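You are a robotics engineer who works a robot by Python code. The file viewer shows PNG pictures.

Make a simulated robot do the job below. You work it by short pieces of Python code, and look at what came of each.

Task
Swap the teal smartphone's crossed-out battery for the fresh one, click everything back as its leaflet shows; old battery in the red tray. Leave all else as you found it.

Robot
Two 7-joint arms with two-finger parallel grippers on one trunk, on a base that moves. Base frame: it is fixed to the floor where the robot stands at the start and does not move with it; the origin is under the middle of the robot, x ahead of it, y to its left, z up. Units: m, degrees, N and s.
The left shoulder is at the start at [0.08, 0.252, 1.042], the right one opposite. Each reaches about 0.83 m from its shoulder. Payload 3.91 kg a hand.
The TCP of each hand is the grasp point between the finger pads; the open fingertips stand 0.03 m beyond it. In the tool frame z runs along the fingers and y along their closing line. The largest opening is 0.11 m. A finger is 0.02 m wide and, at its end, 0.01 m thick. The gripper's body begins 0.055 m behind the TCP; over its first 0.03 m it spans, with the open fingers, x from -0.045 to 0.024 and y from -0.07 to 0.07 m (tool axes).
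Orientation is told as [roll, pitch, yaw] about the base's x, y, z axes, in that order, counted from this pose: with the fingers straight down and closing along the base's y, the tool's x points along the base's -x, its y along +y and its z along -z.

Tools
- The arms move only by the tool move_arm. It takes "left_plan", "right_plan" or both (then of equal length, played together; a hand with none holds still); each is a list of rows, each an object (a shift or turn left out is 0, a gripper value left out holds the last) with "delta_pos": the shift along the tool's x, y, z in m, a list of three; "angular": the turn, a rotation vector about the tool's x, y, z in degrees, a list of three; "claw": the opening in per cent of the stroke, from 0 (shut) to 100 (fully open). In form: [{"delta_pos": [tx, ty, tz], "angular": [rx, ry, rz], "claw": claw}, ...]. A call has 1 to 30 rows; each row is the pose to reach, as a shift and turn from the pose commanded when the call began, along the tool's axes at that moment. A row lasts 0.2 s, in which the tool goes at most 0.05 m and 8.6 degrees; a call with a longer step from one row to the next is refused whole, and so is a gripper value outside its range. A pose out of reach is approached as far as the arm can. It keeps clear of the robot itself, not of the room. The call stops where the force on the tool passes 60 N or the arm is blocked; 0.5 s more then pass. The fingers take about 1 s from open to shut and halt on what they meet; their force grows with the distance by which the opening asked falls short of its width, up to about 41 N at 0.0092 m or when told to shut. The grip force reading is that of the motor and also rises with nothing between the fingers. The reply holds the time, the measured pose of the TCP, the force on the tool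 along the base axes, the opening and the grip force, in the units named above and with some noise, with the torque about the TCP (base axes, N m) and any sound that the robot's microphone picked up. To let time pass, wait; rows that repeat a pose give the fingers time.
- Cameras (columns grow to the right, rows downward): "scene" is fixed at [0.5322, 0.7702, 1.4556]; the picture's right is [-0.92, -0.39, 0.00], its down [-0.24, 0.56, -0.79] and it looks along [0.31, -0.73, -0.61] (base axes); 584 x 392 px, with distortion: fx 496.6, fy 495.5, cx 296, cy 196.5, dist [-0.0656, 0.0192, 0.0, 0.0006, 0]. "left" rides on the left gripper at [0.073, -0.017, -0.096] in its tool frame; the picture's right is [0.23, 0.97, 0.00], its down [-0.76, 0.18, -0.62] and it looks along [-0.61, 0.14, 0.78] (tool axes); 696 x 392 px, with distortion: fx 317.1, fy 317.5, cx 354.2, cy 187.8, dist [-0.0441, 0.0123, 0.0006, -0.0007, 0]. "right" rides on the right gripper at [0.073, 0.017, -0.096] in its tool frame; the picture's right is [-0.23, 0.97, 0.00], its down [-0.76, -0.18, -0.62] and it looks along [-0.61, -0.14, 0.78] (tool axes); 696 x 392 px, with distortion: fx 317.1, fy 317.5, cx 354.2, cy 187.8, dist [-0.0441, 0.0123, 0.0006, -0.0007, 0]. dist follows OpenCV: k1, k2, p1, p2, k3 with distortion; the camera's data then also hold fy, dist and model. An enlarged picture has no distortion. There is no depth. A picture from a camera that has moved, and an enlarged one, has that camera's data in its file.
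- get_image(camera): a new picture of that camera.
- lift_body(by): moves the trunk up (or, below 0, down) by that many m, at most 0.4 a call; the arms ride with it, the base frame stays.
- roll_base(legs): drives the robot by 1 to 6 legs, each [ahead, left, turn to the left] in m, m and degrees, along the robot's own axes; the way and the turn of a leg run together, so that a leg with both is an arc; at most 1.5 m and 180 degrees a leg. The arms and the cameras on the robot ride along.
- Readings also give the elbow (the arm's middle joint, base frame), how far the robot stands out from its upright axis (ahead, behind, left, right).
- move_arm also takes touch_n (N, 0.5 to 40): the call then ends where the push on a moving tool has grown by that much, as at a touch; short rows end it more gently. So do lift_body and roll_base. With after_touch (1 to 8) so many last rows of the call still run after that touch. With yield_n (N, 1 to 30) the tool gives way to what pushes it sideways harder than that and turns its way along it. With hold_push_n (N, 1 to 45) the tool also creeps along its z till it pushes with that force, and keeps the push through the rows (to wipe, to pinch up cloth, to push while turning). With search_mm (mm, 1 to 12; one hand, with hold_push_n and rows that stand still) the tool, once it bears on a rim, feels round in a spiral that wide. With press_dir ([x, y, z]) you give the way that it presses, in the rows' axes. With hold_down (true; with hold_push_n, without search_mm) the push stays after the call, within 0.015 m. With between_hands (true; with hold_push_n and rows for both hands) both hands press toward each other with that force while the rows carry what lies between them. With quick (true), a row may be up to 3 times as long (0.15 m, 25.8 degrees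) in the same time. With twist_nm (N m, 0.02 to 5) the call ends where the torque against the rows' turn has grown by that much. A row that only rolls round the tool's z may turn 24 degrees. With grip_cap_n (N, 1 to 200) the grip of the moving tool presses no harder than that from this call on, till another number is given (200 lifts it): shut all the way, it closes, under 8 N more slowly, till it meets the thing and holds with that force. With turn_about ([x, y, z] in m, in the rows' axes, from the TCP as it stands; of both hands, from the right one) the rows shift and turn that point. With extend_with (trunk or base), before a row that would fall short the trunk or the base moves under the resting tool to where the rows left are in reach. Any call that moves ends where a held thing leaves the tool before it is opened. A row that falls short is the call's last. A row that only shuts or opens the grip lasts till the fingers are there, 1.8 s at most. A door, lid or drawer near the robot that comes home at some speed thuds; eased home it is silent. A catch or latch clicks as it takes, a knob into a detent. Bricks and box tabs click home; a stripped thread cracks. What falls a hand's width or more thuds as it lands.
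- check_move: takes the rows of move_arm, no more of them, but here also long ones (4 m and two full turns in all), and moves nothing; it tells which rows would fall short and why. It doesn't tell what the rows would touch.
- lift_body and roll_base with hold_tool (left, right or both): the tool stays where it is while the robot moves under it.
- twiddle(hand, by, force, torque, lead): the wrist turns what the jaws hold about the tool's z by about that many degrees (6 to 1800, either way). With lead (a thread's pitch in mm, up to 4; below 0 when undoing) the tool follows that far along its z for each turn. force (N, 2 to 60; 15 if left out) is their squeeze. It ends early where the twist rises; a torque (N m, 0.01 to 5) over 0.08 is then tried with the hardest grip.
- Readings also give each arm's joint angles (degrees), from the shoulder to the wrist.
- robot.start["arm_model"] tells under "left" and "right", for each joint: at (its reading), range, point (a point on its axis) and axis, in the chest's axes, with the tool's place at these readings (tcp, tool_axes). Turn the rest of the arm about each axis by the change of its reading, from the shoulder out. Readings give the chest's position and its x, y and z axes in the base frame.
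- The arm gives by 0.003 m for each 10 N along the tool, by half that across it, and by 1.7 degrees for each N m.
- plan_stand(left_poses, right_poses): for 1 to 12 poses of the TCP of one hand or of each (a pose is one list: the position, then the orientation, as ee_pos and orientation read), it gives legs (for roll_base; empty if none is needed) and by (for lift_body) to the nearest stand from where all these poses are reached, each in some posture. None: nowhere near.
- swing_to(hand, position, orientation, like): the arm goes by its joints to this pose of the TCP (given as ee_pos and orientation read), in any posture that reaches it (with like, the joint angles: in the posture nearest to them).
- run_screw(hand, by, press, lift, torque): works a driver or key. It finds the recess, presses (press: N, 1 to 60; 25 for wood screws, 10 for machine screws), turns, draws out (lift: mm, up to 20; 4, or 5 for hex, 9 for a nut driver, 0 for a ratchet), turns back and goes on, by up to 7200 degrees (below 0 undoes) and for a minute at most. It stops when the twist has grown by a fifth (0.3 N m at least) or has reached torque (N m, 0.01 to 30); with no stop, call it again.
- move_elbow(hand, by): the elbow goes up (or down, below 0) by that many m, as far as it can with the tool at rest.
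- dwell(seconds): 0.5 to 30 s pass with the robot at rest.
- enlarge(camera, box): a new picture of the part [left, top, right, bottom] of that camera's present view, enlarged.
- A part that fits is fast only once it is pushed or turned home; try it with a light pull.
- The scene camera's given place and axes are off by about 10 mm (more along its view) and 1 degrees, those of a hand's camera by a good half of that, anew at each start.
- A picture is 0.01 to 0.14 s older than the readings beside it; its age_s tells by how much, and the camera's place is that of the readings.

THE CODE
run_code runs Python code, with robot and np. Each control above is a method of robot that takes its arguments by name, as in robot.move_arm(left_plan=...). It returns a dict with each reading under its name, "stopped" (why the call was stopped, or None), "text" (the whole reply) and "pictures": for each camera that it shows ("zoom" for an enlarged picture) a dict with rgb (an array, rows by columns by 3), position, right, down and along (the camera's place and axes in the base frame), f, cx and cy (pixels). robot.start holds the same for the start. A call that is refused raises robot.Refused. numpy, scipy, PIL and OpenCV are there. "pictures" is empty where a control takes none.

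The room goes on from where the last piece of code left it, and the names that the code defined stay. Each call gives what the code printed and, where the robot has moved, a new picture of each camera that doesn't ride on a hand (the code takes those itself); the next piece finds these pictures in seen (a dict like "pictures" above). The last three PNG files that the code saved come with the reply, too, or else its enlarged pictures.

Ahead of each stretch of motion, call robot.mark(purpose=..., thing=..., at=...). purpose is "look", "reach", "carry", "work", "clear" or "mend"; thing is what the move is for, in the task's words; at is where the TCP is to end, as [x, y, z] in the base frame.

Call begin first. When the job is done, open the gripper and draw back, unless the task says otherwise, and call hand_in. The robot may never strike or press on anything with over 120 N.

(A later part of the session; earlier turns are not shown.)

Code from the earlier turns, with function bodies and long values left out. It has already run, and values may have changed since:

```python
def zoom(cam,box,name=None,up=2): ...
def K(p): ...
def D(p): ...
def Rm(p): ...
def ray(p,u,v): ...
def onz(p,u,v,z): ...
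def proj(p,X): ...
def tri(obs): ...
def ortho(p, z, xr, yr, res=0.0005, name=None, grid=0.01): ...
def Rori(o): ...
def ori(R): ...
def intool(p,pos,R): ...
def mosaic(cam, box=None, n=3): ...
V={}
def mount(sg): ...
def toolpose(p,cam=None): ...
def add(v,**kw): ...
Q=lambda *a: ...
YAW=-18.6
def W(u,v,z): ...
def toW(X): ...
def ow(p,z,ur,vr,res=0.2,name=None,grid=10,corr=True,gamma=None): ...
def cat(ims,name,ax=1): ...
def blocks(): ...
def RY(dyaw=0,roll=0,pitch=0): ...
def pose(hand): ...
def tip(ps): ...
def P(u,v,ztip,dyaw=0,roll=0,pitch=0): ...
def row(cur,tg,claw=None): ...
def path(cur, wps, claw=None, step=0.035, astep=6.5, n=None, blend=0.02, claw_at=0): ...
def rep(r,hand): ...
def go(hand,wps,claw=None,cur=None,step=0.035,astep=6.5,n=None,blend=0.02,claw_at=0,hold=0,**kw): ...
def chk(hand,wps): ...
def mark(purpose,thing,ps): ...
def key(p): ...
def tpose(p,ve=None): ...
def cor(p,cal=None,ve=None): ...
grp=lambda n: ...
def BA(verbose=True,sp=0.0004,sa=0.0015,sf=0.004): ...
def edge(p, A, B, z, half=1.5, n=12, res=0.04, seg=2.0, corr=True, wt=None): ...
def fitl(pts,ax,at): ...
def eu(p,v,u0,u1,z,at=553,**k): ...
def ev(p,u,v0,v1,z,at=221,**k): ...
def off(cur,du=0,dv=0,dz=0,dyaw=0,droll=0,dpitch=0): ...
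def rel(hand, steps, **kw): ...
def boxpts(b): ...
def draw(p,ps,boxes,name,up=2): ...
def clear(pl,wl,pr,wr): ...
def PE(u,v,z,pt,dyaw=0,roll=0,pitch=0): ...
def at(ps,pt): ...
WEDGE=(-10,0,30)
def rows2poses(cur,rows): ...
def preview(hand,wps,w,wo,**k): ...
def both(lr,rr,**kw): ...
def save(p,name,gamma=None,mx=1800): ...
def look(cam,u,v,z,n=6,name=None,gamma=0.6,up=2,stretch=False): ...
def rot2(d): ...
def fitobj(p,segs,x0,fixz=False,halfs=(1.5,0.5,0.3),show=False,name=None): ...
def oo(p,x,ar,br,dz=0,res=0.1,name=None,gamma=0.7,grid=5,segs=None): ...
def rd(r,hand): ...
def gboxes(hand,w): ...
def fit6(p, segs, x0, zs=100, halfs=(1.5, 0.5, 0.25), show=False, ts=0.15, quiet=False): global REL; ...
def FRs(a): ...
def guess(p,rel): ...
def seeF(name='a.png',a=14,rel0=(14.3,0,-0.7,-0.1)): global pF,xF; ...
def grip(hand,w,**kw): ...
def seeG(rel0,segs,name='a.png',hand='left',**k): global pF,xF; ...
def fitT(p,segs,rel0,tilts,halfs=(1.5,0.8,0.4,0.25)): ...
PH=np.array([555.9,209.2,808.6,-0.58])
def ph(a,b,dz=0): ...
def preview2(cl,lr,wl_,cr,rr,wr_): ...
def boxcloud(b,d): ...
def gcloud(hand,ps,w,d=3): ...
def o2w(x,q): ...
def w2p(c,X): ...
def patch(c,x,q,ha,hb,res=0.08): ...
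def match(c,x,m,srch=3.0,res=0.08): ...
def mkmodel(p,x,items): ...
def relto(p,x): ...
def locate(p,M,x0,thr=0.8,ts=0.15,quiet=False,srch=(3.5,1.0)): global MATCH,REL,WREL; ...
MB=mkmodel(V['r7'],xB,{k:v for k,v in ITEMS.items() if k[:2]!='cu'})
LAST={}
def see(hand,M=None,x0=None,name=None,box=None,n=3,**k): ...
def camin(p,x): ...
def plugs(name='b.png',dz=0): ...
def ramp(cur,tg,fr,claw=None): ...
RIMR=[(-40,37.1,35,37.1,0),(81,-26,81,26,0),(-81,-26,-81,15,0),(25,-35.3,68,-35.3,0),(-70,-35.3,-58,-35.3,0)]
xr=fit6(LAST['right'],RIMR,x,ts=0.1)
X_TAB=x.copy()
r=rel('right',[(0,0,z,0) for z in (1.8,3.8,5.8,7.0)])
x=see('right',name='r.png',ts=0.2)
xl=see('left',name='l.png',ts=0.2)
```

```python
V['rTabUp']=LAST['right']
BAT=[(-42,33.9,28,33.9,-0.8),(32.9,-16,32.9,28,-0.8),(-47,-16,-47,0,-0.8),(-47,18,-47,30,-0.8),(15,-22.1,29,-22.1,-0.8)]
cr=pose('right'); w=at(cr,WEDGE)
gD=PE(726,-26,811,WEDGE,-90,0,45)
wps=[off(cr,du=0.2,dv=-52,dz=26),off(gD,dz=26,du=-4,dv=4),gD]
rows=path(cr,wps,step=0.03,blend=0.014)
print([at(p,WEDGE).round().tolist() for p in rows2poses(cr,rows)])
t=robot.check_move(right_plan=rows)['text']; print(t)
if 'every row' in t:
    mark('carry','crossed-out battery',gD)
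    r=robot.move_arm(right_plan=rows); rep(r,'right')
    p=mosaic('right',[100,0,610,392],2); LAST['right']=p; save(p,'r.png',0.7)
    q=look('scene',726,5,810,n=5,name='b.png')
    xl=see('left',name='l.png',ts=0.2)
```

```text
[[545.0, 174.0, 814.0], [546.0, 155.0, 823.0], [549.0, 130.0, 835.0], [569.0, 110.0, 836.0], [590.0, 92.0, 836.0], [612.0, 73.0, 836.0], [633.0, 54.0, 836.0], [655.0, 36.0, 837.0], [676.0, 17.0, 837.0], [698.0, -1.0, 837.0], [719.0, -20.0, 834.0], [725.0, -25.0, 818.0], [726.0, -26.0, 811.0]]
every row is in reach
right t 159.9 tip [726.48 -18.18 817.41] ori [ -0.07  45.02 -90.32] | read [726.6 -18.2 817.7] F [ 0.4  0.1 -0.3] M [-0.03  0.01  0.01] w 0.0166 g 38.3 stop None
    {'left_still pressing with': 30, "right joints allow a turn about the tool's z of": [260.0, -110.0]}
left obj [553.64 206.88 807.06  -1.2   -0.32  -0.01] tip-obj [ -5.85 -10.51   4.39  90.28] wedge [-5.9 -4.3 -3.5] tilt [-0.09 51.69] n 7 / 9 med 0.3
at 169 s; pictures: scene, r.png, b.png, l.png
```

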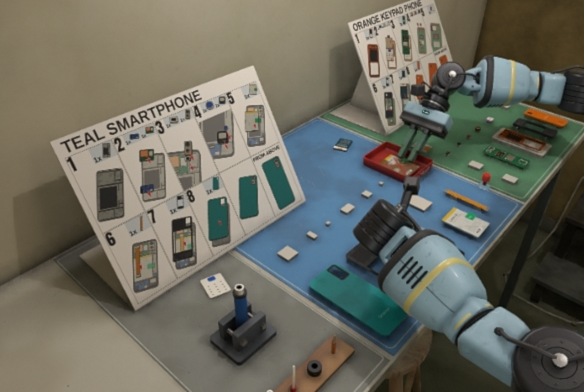

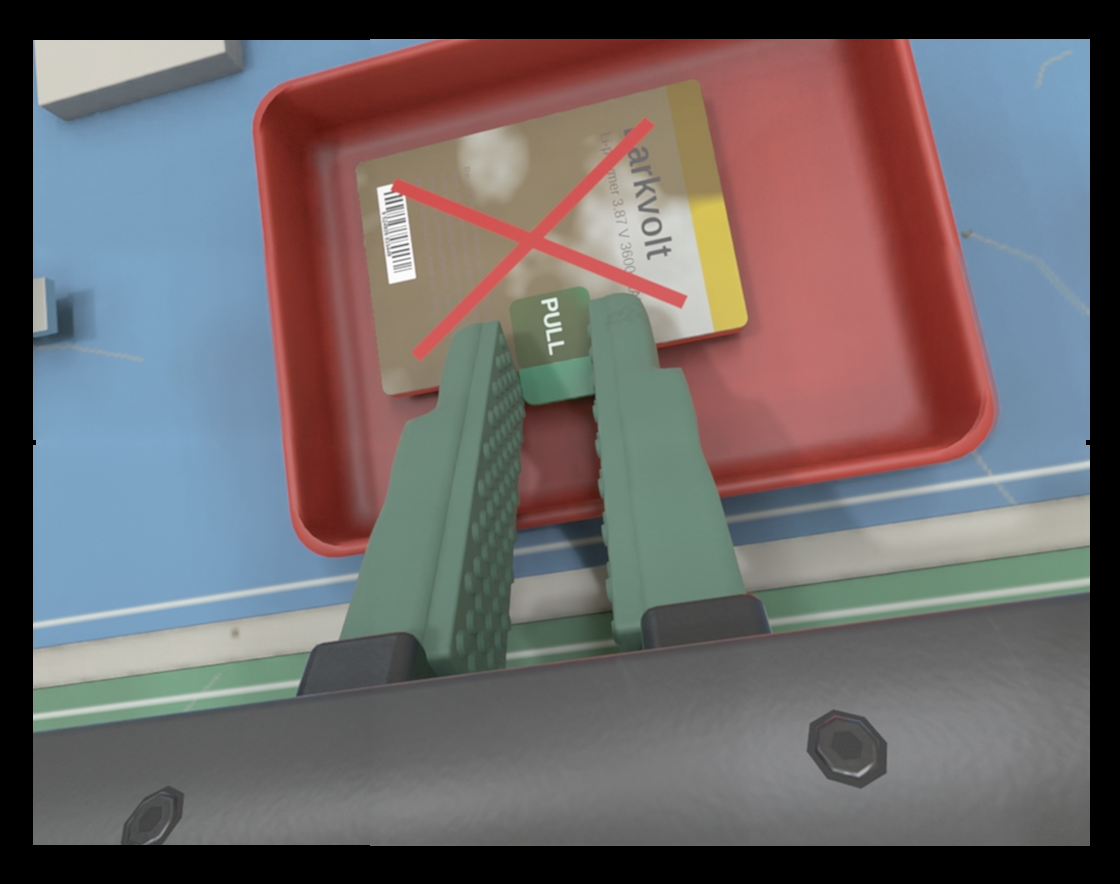

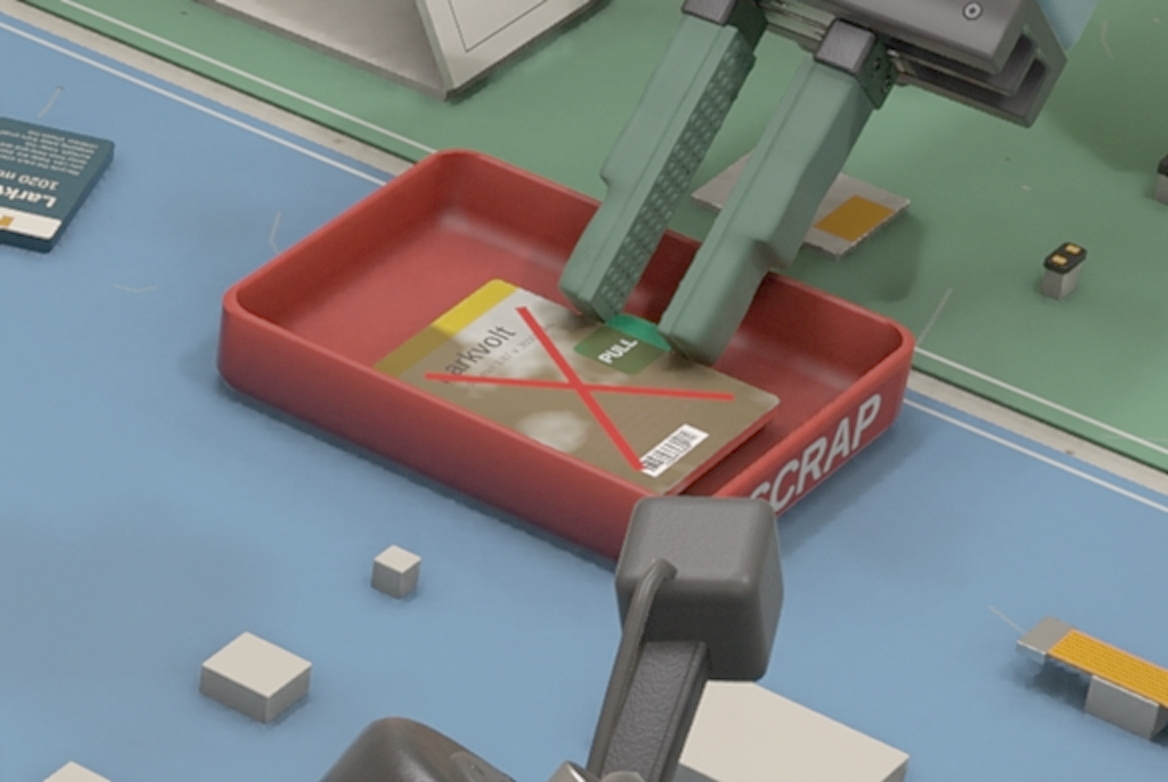

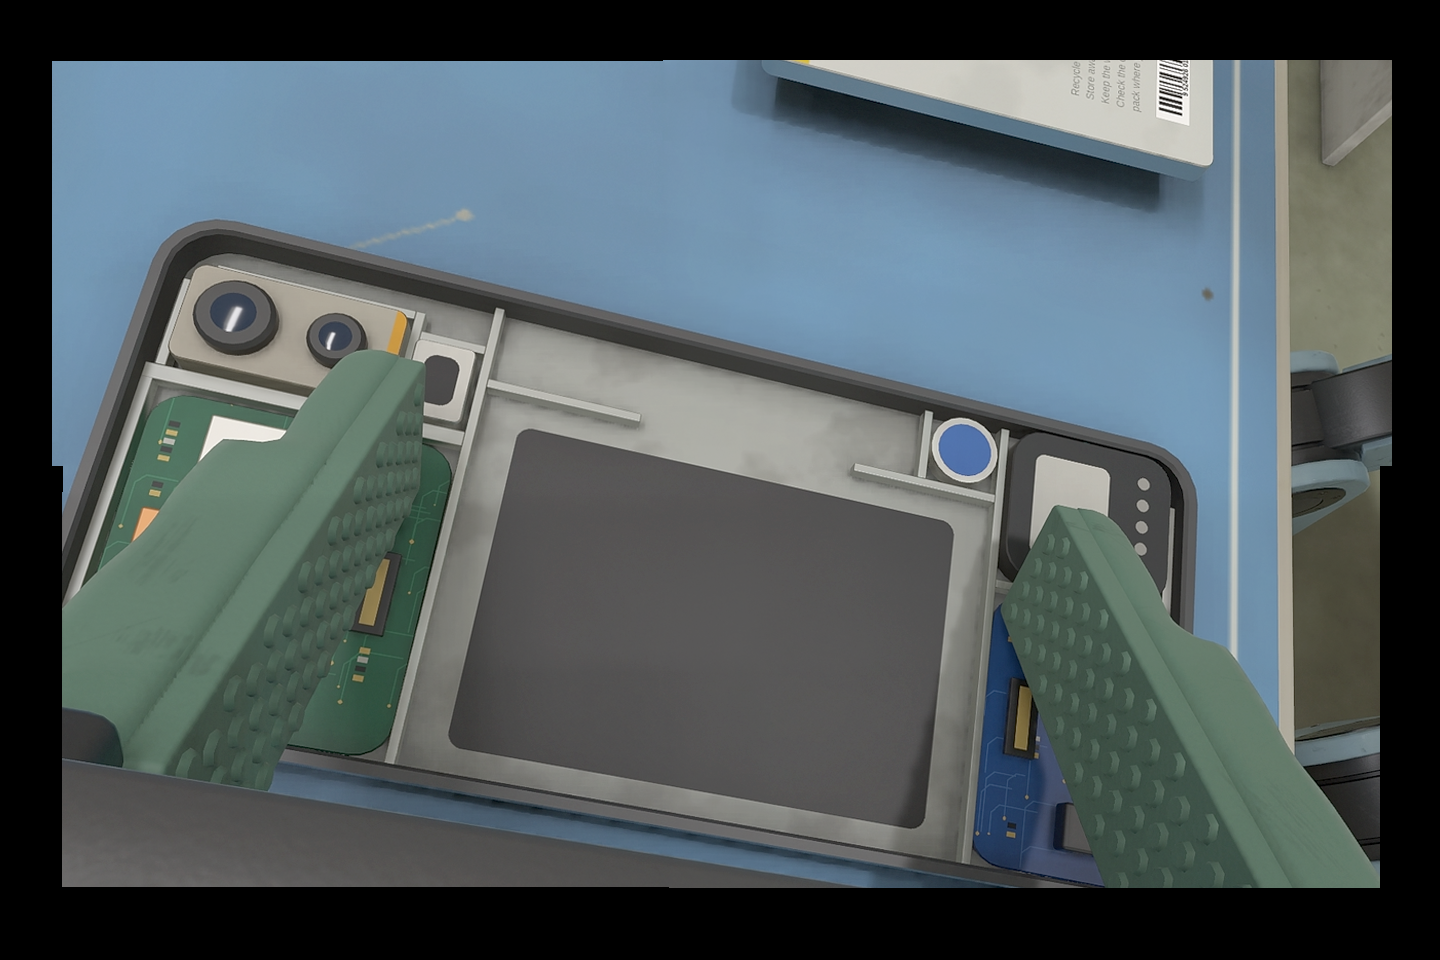

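```python
V['lEmpty']=LAST['left']
mark('carry','crossed-out battery',off(pose('right'),dz=-6))
r=rel('right',[(0,0,-z,0) for z in (2,3.8,5.2,6.3,7.2,8.0)],touch_n=2.5)
mark('clear','crossed-out battery',pose('right'))
r=grip('right',25)
q=look('scene',726,5,810,n=6,name='b.png')
qb=look('scene',515,90,812,n=7); a=ow(qb,813.3,(465,565),(50,130),0.1,'a.png',gamma=0.8,grid=5)
q=look('scene',548,22,810,n=9); ow(q,811.2,(485,620),(0,45),0.15,'c.png',gamma=0.7);
```

```text
right t 175.3 tip [725.61 -19.32 813.47] ori [  0.02  44.98 -89.54] | read [725.9 -19.2 812.3] F [0.7 0.4 0.4] M [ 0.03 -0.04  0.03] w 0.0166 g 38.1 stop stopped in row 5 (right hand): the force on the tool changed by as much as was asked; the commanded pose now lies on the row's line, as far along as the tool got
    {'left_still pressing with': 30, "right joints allow a turn about the tool's z of": [260.0, -110.0], 'stopped in row 5 (right hand)': "the force on the tool changed by as much as was asked; the commanded pose now lies on the row's line, as far along as the tool got"}
right t 177.0 tip [724.77 -18.82 813.15] ori [  0.08  44.97 -89.6 ] | read [726.2 -17.5 812.7] F [ 0.3 -0.1 -0.1] M [-0.    0.01  0.03] w 0.0246 g 0.0 stop None
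    {'left_mean force': [0.2, 0.13, 31.0], 'left_still pressing with': 30, 'right_mean force': [0.29, -0.17, 0.2], "right joints allow a turn about the tool's z of": [260.0, -110.0]}
at 181 s; pictures: scene, b.png, a.png, c.png
```

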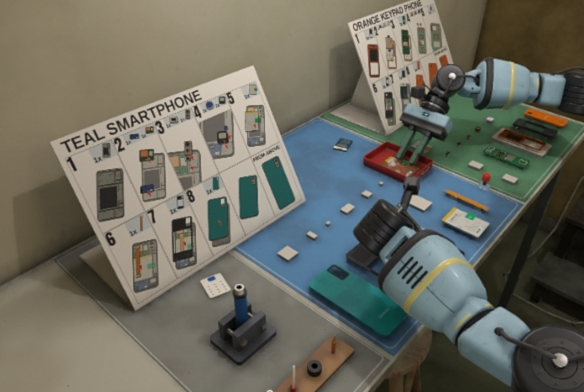

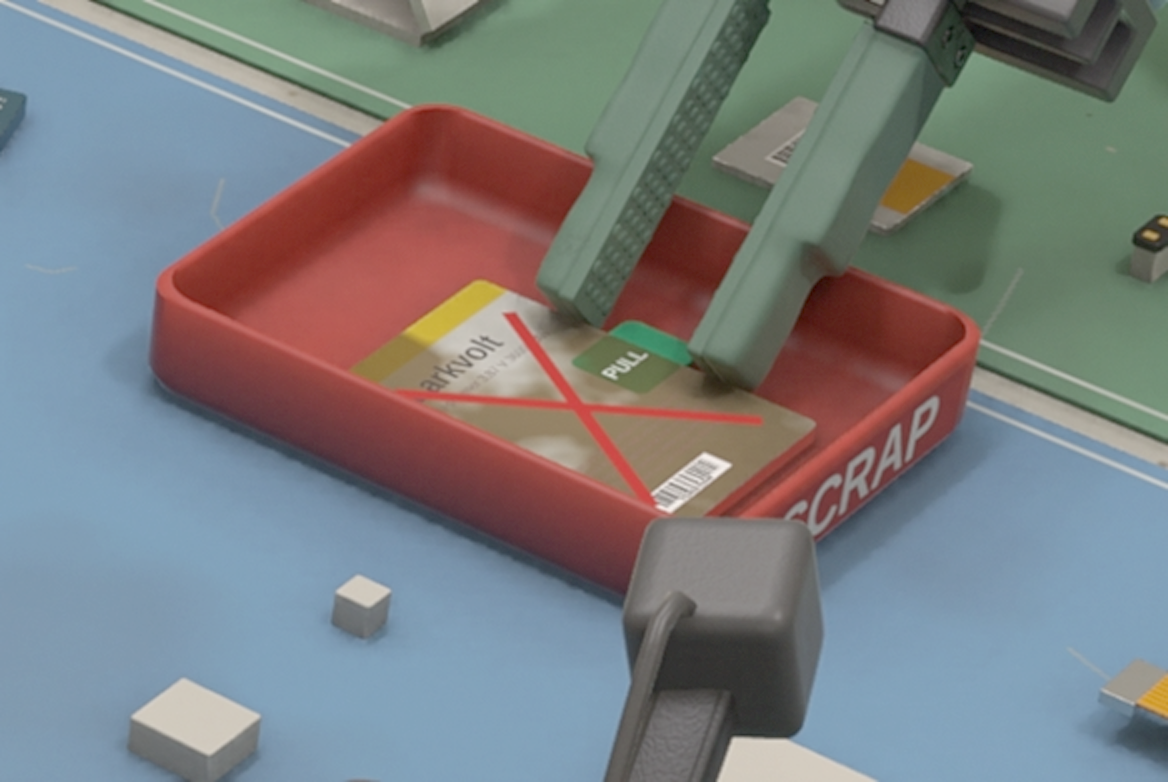

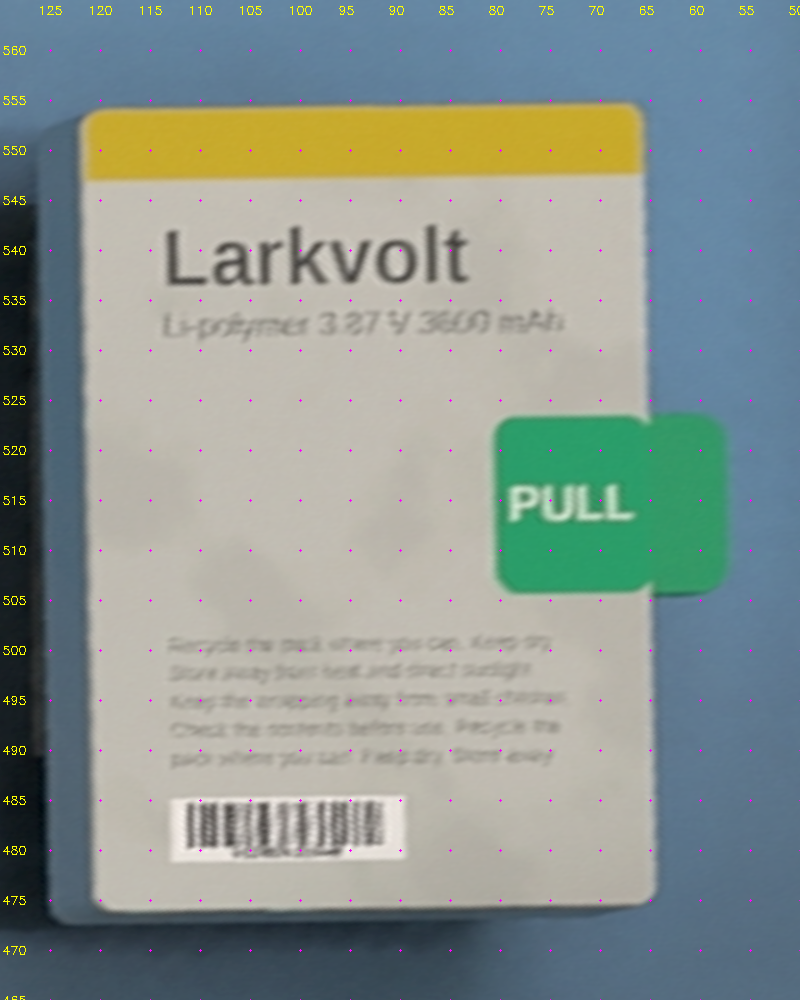

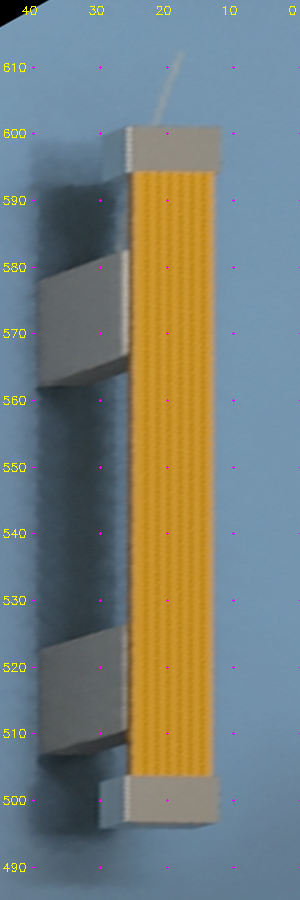

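```python
cr=pose('right'); cl=pose('left'); cl=(cl[0]+W(0,0,-16),RY(89.2,0,50.2))
FB=np.array([514.4,93.3,813.3,0.75])
def fb(a,b,dz=0): return (*(FB[:2]+rot2(FB[3])@[a,b]),FB[2]+dz)
gN=PE(*fb(0,-33.2,5),WEDGE,-90+FB[3]+0.3,0,45)
rr=path(cr,[off(cr,dz=30),off(gN,dz=17,du=12,dv=-4),gN],step=0.035,blend=0.016)
gL=PE(*ph(-55.5,30,24),WEDGE,100,0,52)
lr=path(cl,[off(cl,dz=42),gL],claw=0,claw_at=5,n=len(rr),blend=0.012)
print([at(p,WEDGE).round().tolist() for p in rows2poses(cr,rr)])
print([(at(p,WEDGE)-PH[:3]).round().tolist() for p in rows2poses(cl,lr)])
t=robot.check_move(left_plan=lr,right_plan=rr)['text']; print(t)
if 'every row' in t:
    mark('reach','fresh battery',gN)
    r=both(lr,rr)
    p=mosaic('right',[140,0,570,270],3); LAST['right']=p; save(p,'r.png',0.7)
    BATC=[(-35,28,35,28,0),(40,-22,40,22,0),(-40,-22,-40,22,0),(28,-28,37,-28,0)]
    xb=fit6(p,BATC,FB,show=True,halfs=(3,1,0.4),ts=0.05); print(relto(p,xb))
    oo(p,xb,(-48,48),(-42,34),0,0.1,'a.png',segs=BATC)
    xl=see('left',name='l.png',ts=0.1)
```

```text
[[725.0, -26.0, 816.0], [716.0, -22.0, 835.0], [686.0, -10.0, 836.0], [656.0, 3.0, 836.0], [626.0, 15.0, 836.0], [596.0, 27.0, 836.0], [566.0, 40.0, 835.0], [536.0, 52.0, 835.0], [519.0, 59.0, 825.0], [515.0, 60.0, 818.0]]
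[[-6.0, -4.0, -17.0], [-6.0, -4.0, -8.0], [-6.0, -4.0, 5.0], [-7.0, -3.0, 17.0], [-16.0, 3.0, 22.0], [-26.0, 10.0, 22.0], [-36.0, 17.0, 23.0], [-46.0, 24.0, 23.0], [-53.0, 29.0, 24.0], [-55.0, 31.0, 24.0]]
every row is in reach
left t 189.7 tip [496.01 234.21 838.36] ori [-0.44 51.93 99.63] | read [496.2 234.1 838.7] F [ 0.7 -0.2  0. ] M [ 0.    0.   -0.02] w 0.0 g 30.2 stop None
    {"left joints allow a turn about the tool's z of": [110.0, -280.0], "right joints allow a turn about the tool's z of": [180.0, -150.0]}
right t 189.7 tip [518.    67.92 826.56] ori [ -0.25  45.03 -89.15] | read [518.1  68.4 827.6] F [ 0.2 -0.   0.5] M [ 0.03 -0.01 -0.01] w 0.0246 g 0.1 stop None
    {"left joints allow a turn about the tool's z of": [110.0, -280.0], "right joints allow a turn about the tool's z of": [180.0, -150.0]}
   res [(0.0, 0.01), (-0.01, 0.01), (0.01, 0.03), (0.07, 0.15)]
obj [513.23  93.45 812.97   0.75   0.01  -0.03]  tip-obj [  4.44 -25.59  13.57 -89.9 ] tilt [-0.25 45.03] mad 0.006
(array([  4.4387, -25.5853,  13.5692, -89.9008]), array([  4.4509, -32.6531,   6.4917]), array([ -0.2521,  45.0261, -89.15  ]))
left obj [552.38 208.06 806.88  -0.97   0.23   0.01] tip-obj [-56.8  25.2  31.7 100.6] wedge [-57.9  31.3  23.8] tilt [-0.44 51.93] n 12 / 15 med 0.46
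at 190 s; pictures: scene, r.png, a.png, l.png
```

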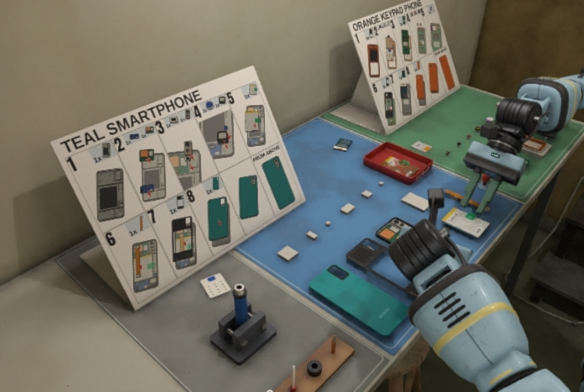

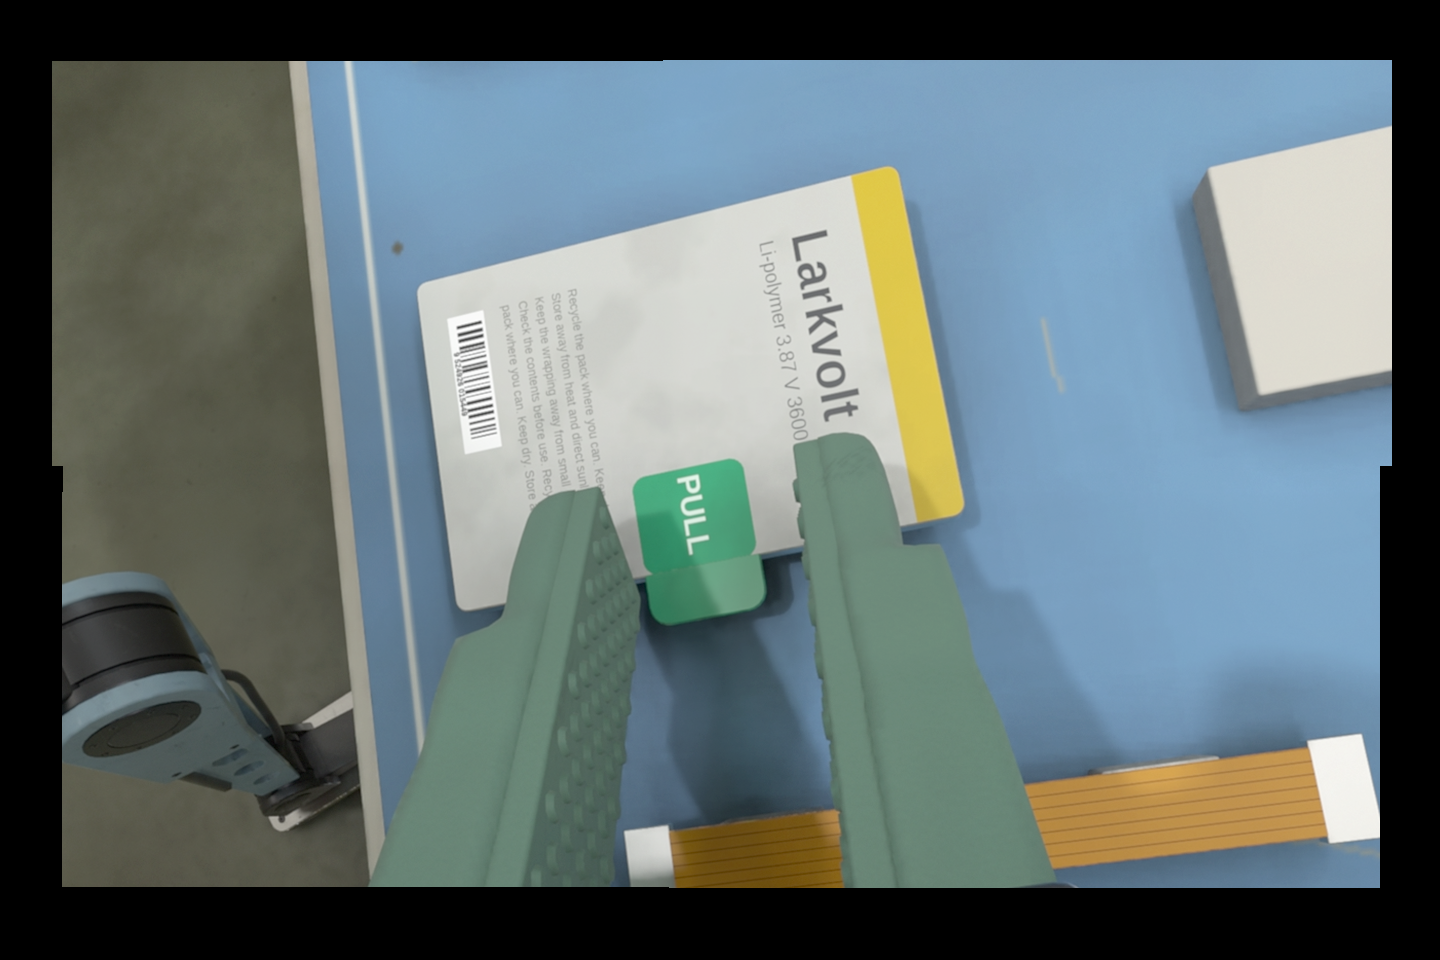

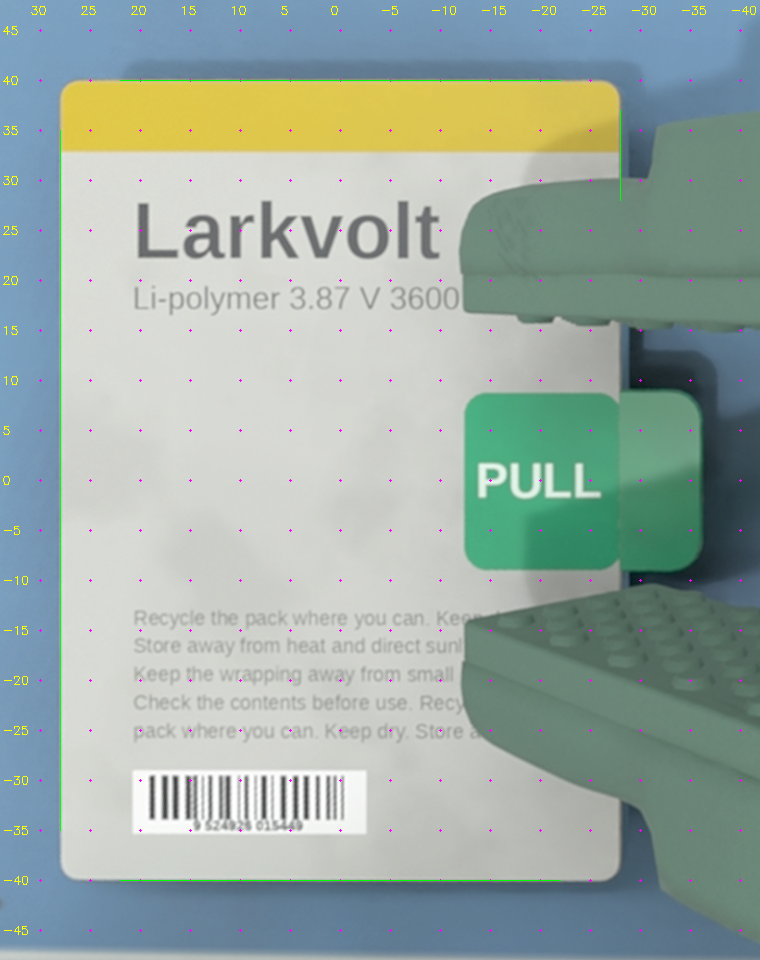

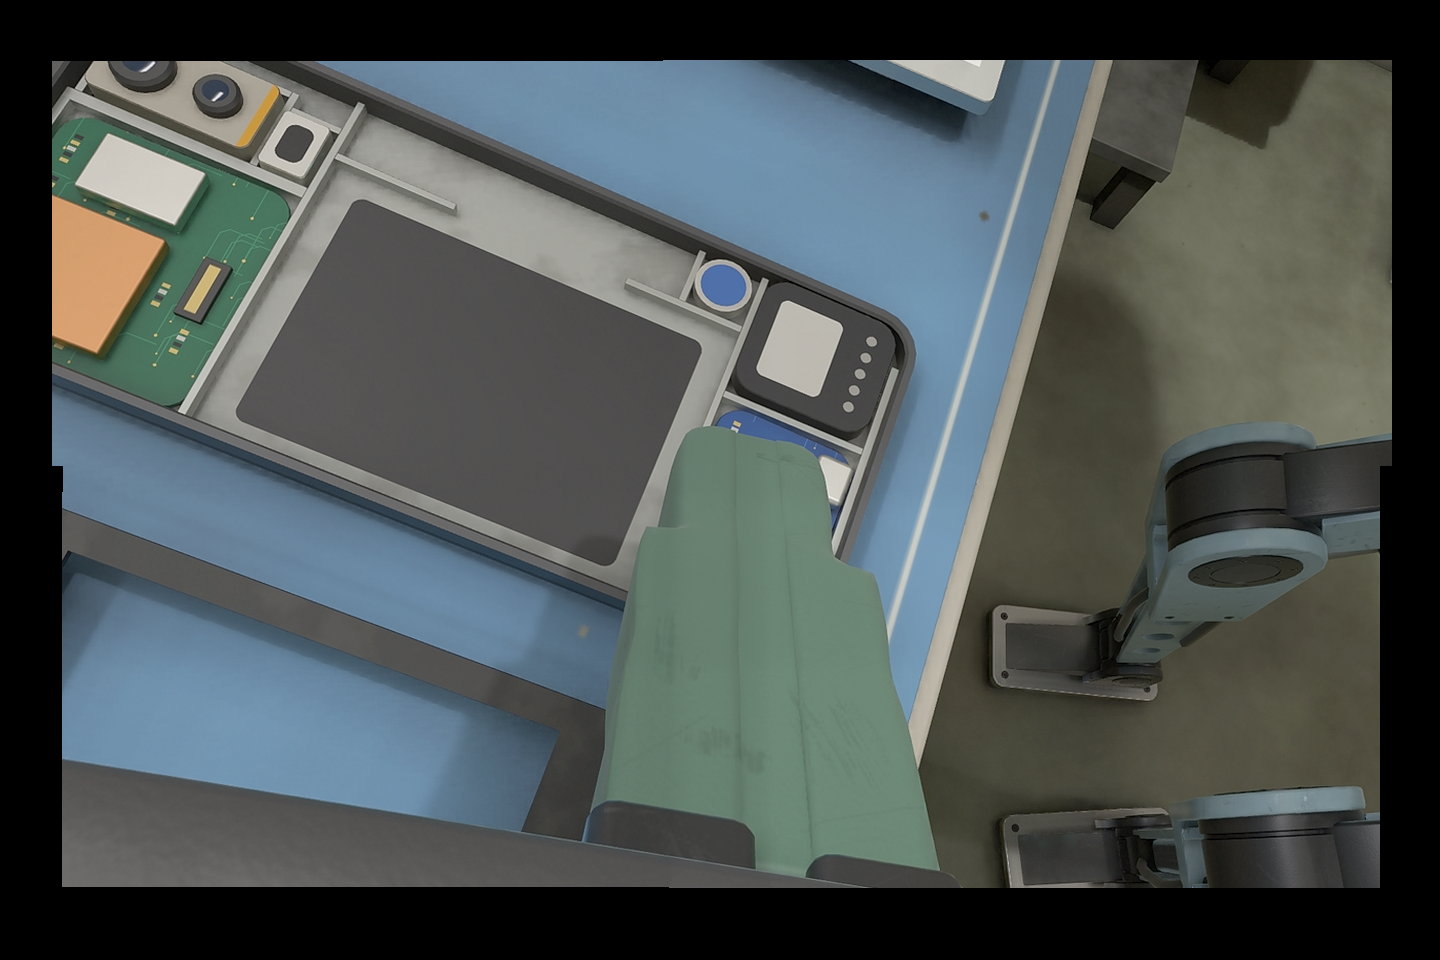

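```python
V['lEmpty2']=LAST['left']
x0=np.r_[o2w(X_TAB,[-7.05,5.9,-0.8])[0],X_TAB[3]]
xo=fit6(V['rTab'],[(-35,28,35,28,0),(40,-22,40,22,0),(-40,-22,-40,22,0),(24,-28,37,-28,0)],x0,show=True,halfs=(0.6,0.3),ts=0.1); print('old grip',relto(V['rTab'],xo))
xo2=fit6(V['rTabUp'],[(-35,28,35,28,0),(40,-22,40,22,0),(-40,-22,-40,22,0),(24,-28,37,-28,0)],np.r_[at(toolpose(V['rTabUp']),WEDGE)+[0.5,32.9,3.6],-1.1],show=True,halfs=(1.5,0.6,0.3),ts=0.1); print('old grip up',relto(V['rTabUp'],xo2))
cr=pose('right'); d=rot2(0.75)@[-4.45,-0.35]
w=at(cr,WEDGE); tg=PE(w[0]+d[0],w[1]+d[1],w[2]-9.8,WEDGE,-89.15,0,45)
mark('reach','fresh battery',tg)
rows=[row(cr,off(tg,du=-d[0]*(1-f),dv=-d[1]*(1-f),dz=z)) for f,z in((0.4,8.6),(0.85,6),(1,3),(1,1.2),(1,0.3),(1,0))]
r=robot.move_arm(right_plan=rows); rep(r,'right')
p=mosaic('right',[140,0,570,270],3); LAST['right']=p
xb=fit6(p,BATC,xb,show=True,halfs=(3,1,0.4),ts=0.05); print(relto(p,xb))
oo(p,xb,(-48,48),(-42,34),0,0.1,'a.png',segs=BATC);
```

```text
res [(-0.01, 0.02), (-0.03, 0.08), (0.03, 0.1), (0.06, 0.02)]
obj [546.34 215.31 807.44  -1.23   0.02  -0.1 ]  tip-obj [  0.15 -26.3    3.7  -89.31] tilt [ 0.31 45.26] mad 0.027
old grip (array([  0.1544, -26.2953,   3.7019, -89.3093]), array([  0.2393, -33.3339,  -3.4131]), array([  0.3127,  45.2578, -90.5373]))
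   res [(-0.0, 0.03), (-0.05, 0.09), (0.01, 0.03), (0.04, 0.02)]
obj [546.14 215.16 813.55  -1.41   0.    -0.6 ]  tip-obj [  0.04 -26.17   3.35 -89.37] tilt [ 0.35 45.09] mad 0.028
old grip up (array([  0.0377, -26.1726,   3.3538, -89.3652]), array([  0.1159, -33.2317,  -3.8022]), array([  0.3468,  45.0936, -90.7771]))
right t 191.2 tip [512.18  67.57 817.27] ori [ -0.46  44.97 -89.81] | read [512.3  70.  817.4] F [ 0.3  0.  -0.5] M [-0.    0.01  0.  ] w 0.0246 g 0.0 stop None
    {"right joints allow a turn about the tool's z of": [180.0, -150.0]}
   res [(-0.0, 0.01), (-0.01, 0.01), (0.01, 0.02), (0.09, 0.02)]
obj [513.36  93.62 813.82   0.66  -0.01  -0.06]  tip-obj [ -1.48 -26.03   3.41 -90.46] tilt [-0.46 44.97] mad 0.005
(array([ -1.4798, -26.0287,   3.4145, -90.4633]), array([ -1.537 , -33.1034,  -3.6603]), array([ -0.464 ,  44.9687, -89.8074]))
at 191 s; pictures: scene, a.png
```

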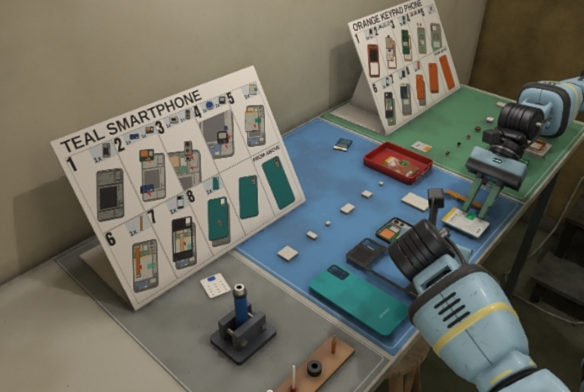

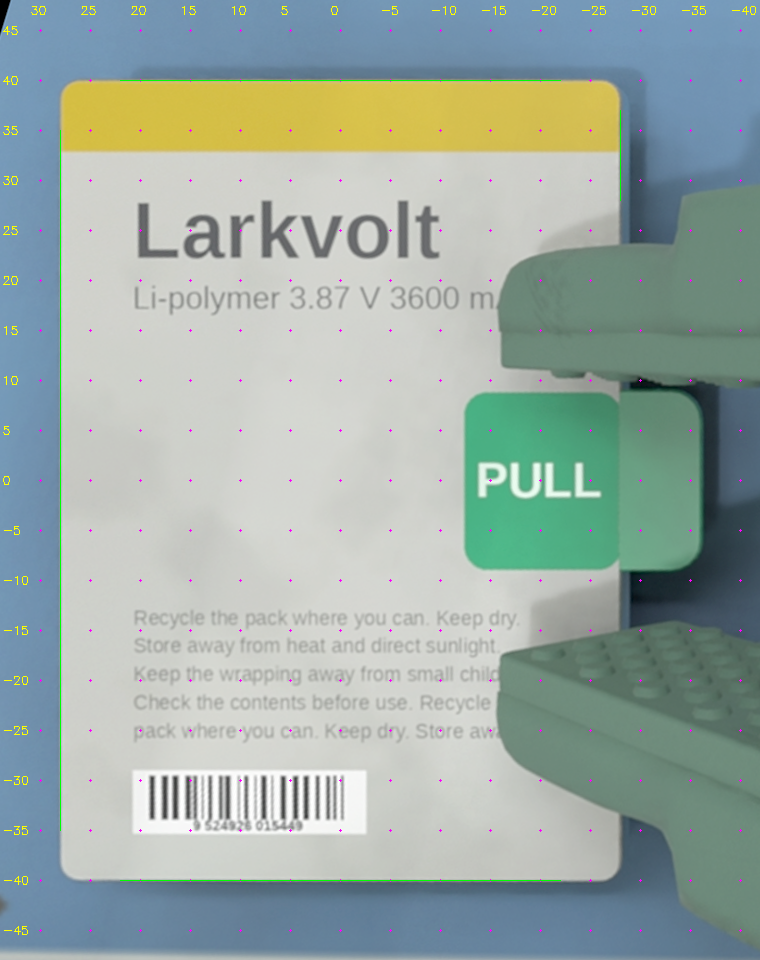

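```python
r=rel('right',[(0.9,0,0.25,0.3),(1.3,0,0.35,0.5),(1.3,0,0.35,0.5,7)])
p=mosaic('right',[140,0,570,270],3); LAST['right']=p
xb=fit6(p,BATC,xb,show=True,halfs=(3,1,0.4),ts=0.2); print(relto(p,xb))
oo(p,xb,(-48,48),(-42,34),0,0.1,'a.png',segs=BATC);
xs=locate(look('scene',555,208,810,n=5),MB,PH,srch=(7,3,1),thr=0.7)
xl=see('left',ts=0.05)
oo(LAST['left'],xl,(-85,85),(-40,40),-2.7,0.1,'b.png');
```

```text
right t 192.3 tip [512.84  66.98 816.95] ori [ -0.24  45.01 -88.99] | read [512.3  67.2 816.4] F [-0.2  0.2  0. ] M [ 0.   -0.01  0.01] w 0.0165 g 37.8 stop None
    {"right joints allow a turn about the tool's z of": [180.0, -150.0]}
   res [(-0.0, 0.01), (0.01, 0.01), (0.0, 0.01), (0.02, 0.01)]
obj [512.84  93.93 813.32  -0.09   0.06  -0.26]  tip-obj [  0.04 -26.96   3.5  -88.9 ] tilt [-0.24 45.01] mad 0.006
(array([  0.0425, -26.9571,   3.5043, -88.905 ]), array([  0.1776, -34.0252,  -3.6004]), array([ -0.2379,  45.0135, -88.9936]))
scene obj [554.25 207.77 808.75  -0.37   0.01  -0.01] 3 0.07
left obj [552.39 208.09 806.87  -1.05   0.07  -0.  ] tip-obj [-56.86  25.09  31.46 100.68] wedge [-58.   31.1  23.6] tilt [-0.44 51.93] n 13 / 15 med 0.52
at 192 s; pictures: scene, a.png, b.png
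```

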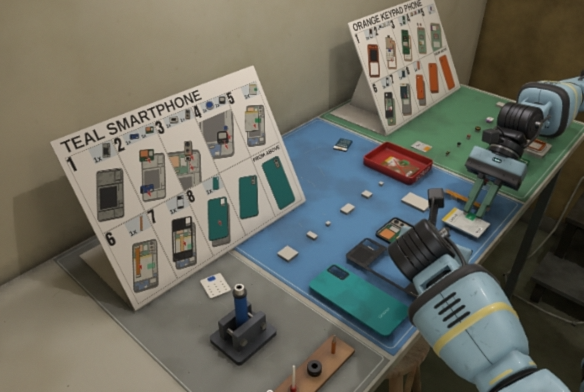

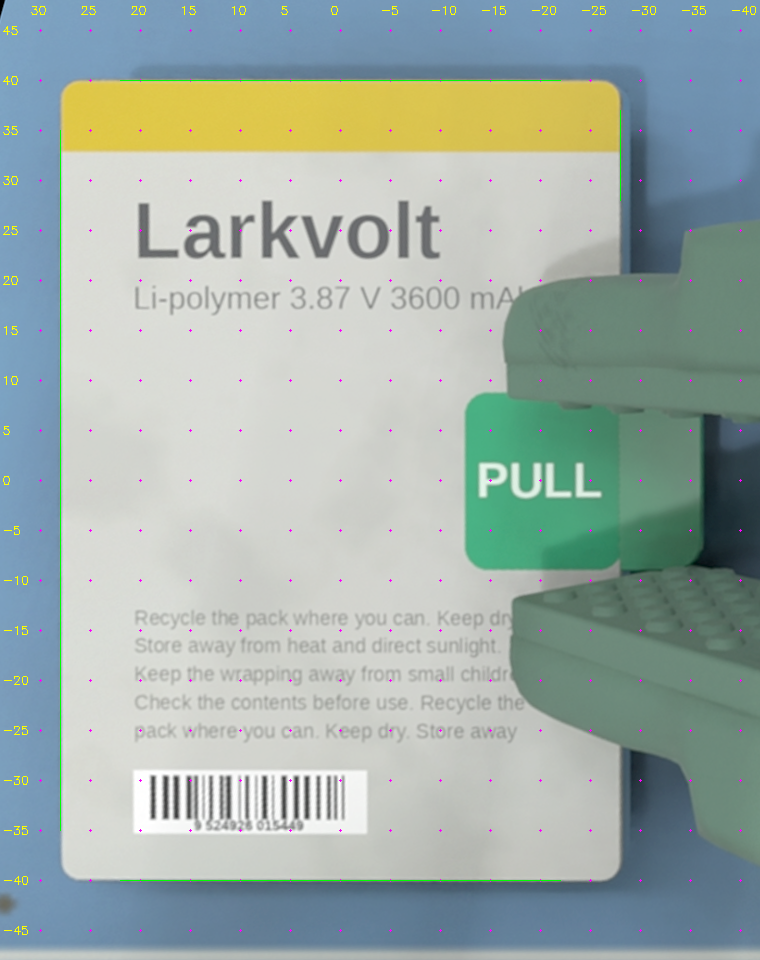

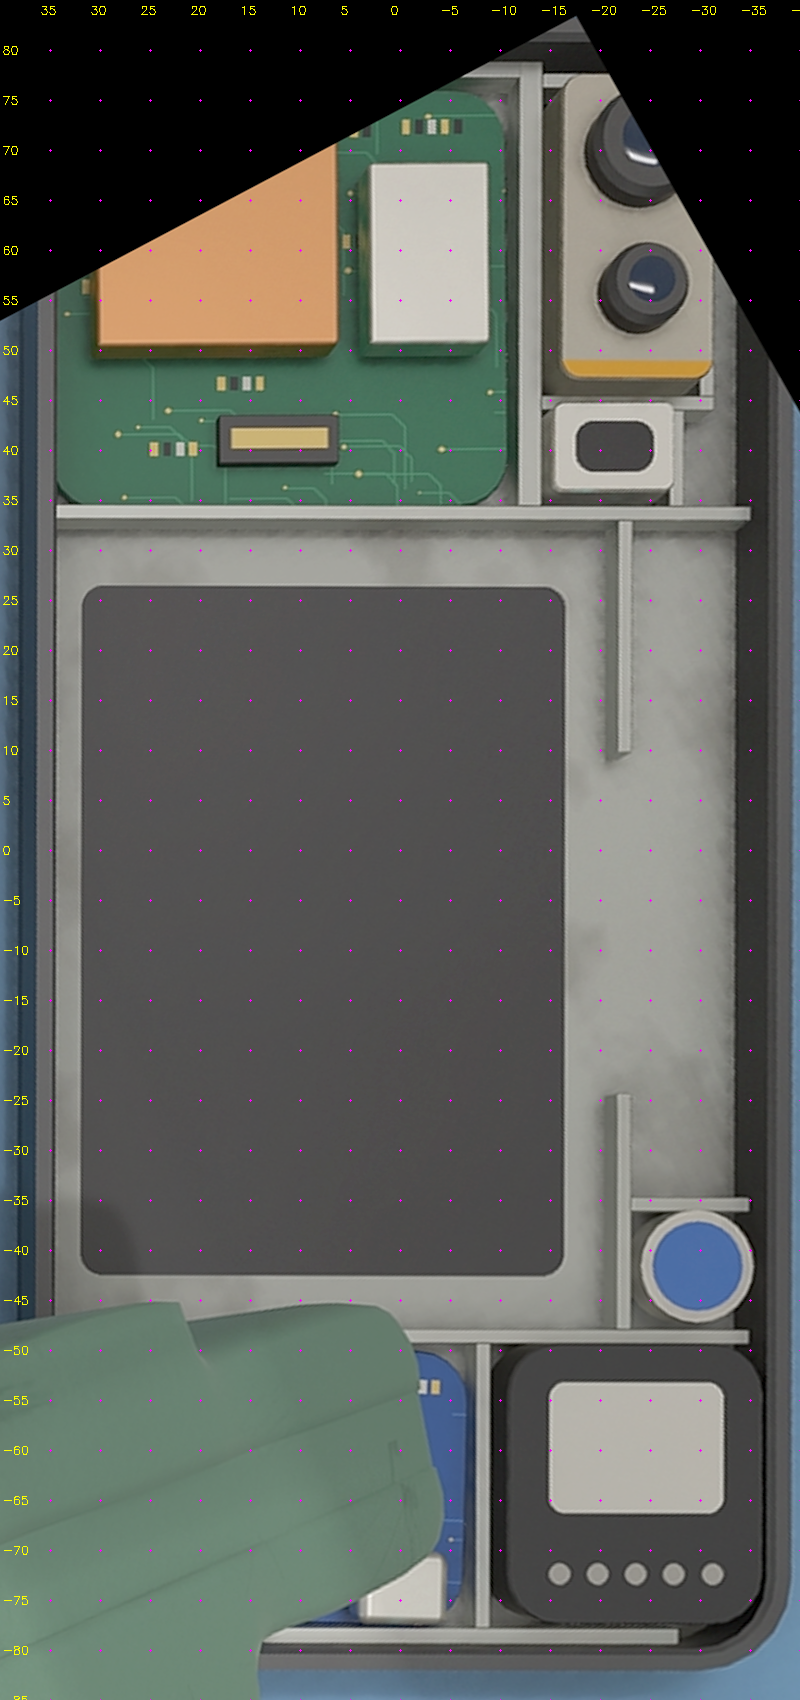

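```python
V['rFreshGrip']=LAST['right']
PH[:]=[552.8,208.2,808.3,-1.1]
cr=pose('right')
gI=PE(*ph(-7.1,-27.6,4.0),WEDGE,-90.0,-0.25,45)
rows=path(cr,[off(cr,dz=14,dv=2),off(gI,dz=10,dv=-3,du=-1),gI],step=0.028,blend=0.012)
rows.append(rows[-1]); rows[-2]={k:(0.75*np.array(rows[-1][k])+0.25*np.array(rows[-3][k])).tolist() for k in rows[-1]}
print([at(p,WEDGE).round().tolist() for p in rows2poses(cr,rows)])
mark('carry','fresh battery',gI)
r=robot.move_arm(right_plan=rows); rep(r,'right')
RIM2=[(-70,37.1,-58,37.1,0),(42,37.1,68,37.1,0),(81,-26,81,26,0),(-81,-26,-81,26,0),(22,-35.3,68,-35.3,0),(-70,-35.3,-58,-35.3,0)]
def batfit(name='a.png'):
    global xb,xr
    p=mosaic('right',[140,0,570,270],3); LAST['right']=p; save(p,'r.png',0.7)
    ps=toolpose(p); yw=ori(ps[1])[2]-YAW+88.9
    xb=fit6(p,BATC,np.r_[at(ps,WEDGE)+np.r_[rot2(yw)@[-0.18,34.0],3.6],yw],show=True,halfs=(0.8,0.3),ts=0.3,quiet=True); print('grip',relto(p,xb)[1].round(2),relto(p,xb)[0][3].round(2))
    x=locate(p,MB,PH,srch=(7,3,1),ts=0.05)
    xr=fit6(p,RIM2,x,show=True,halfs=(0.6,0.3),ts=0.1,quiet=True)
    for nm,y in(('patch',x),('rim',xr)):
        print(nm,'battery in phone',((xb[:2]-y[:2])@rot2(y[3])).round(2),'z',(xb[2]-y[2]).round(2),'yaw',(xb[3]-y[3]).round(2),'tilts',(xb[4:]-y[4:]).round(2))
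    oo(p,xr,(-85,85),(-40,40),-2.7,0.1,name)
batfit()
xl=see('left',name='l.png',ts=0.05)
```

```text
[[513.0, 61.0, 819.0], [518.0, 79.0, 824.0], [525.0, 107.0, 823.0], [532.0, 134.0, 823.0], [540.0, 161.0, 823.0], [544.0, 178.0, 819.0], [545.0, 180.0, 814.0], [545.0, 181.0, 812.0]]
right t 194.2 tip [546.44 188.9  817.59] ori [  0.18  44.75 -89.61] | read [546.6 189.2 817.6] F [-0.8 -0.3 -0.3] M [-0.03 -0.    0.05] w 0.0165 g 37.8 stop None
    {"right joints allow a turn about the tool's z of": [180.0, -160.0]}
   res [(0.0, 0.01), (-0.0, 0.04), (-0.0, 0.02), (0.03, 0.0)]
grip [  0.16 -34.02  -3.69] -88.66
right obj [552.94 208.95 807.38  -1.25  -0.04  -0.07] tip-obj [ -6.06 -20.19  10.18 -88.35] wedge [ -5.9 -27.3   3.1] tilt [ 0.18 44.75] n 9 / 19 med 1.3
   res [(-0.47, 0.02), (-0.01, 0.03), (-0.01, 0.02), (0.01, 0.01), (0.01, 0.01), (0.01, 0.01)]
patch battery in phone [-6.19  6.73] z 6.5 yaw 0.3 tilts [ 0.35 -0.53]
rim battery in phone [-6.33  6.65] z 6.22 yaw 0.34 tilts [ 0.65 -0.39]
left obj [552.44 208.29 807.02  -1.05   0.02   0.02] tip-obj [-56.8   24.92  31.25 100.66] wedge [-57.9  31.   23.4] tilt [-0.45 51.93] n 9 / 9 med 0.2
at 194 s; pictures: scene, r.png, a.png, l.png
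```

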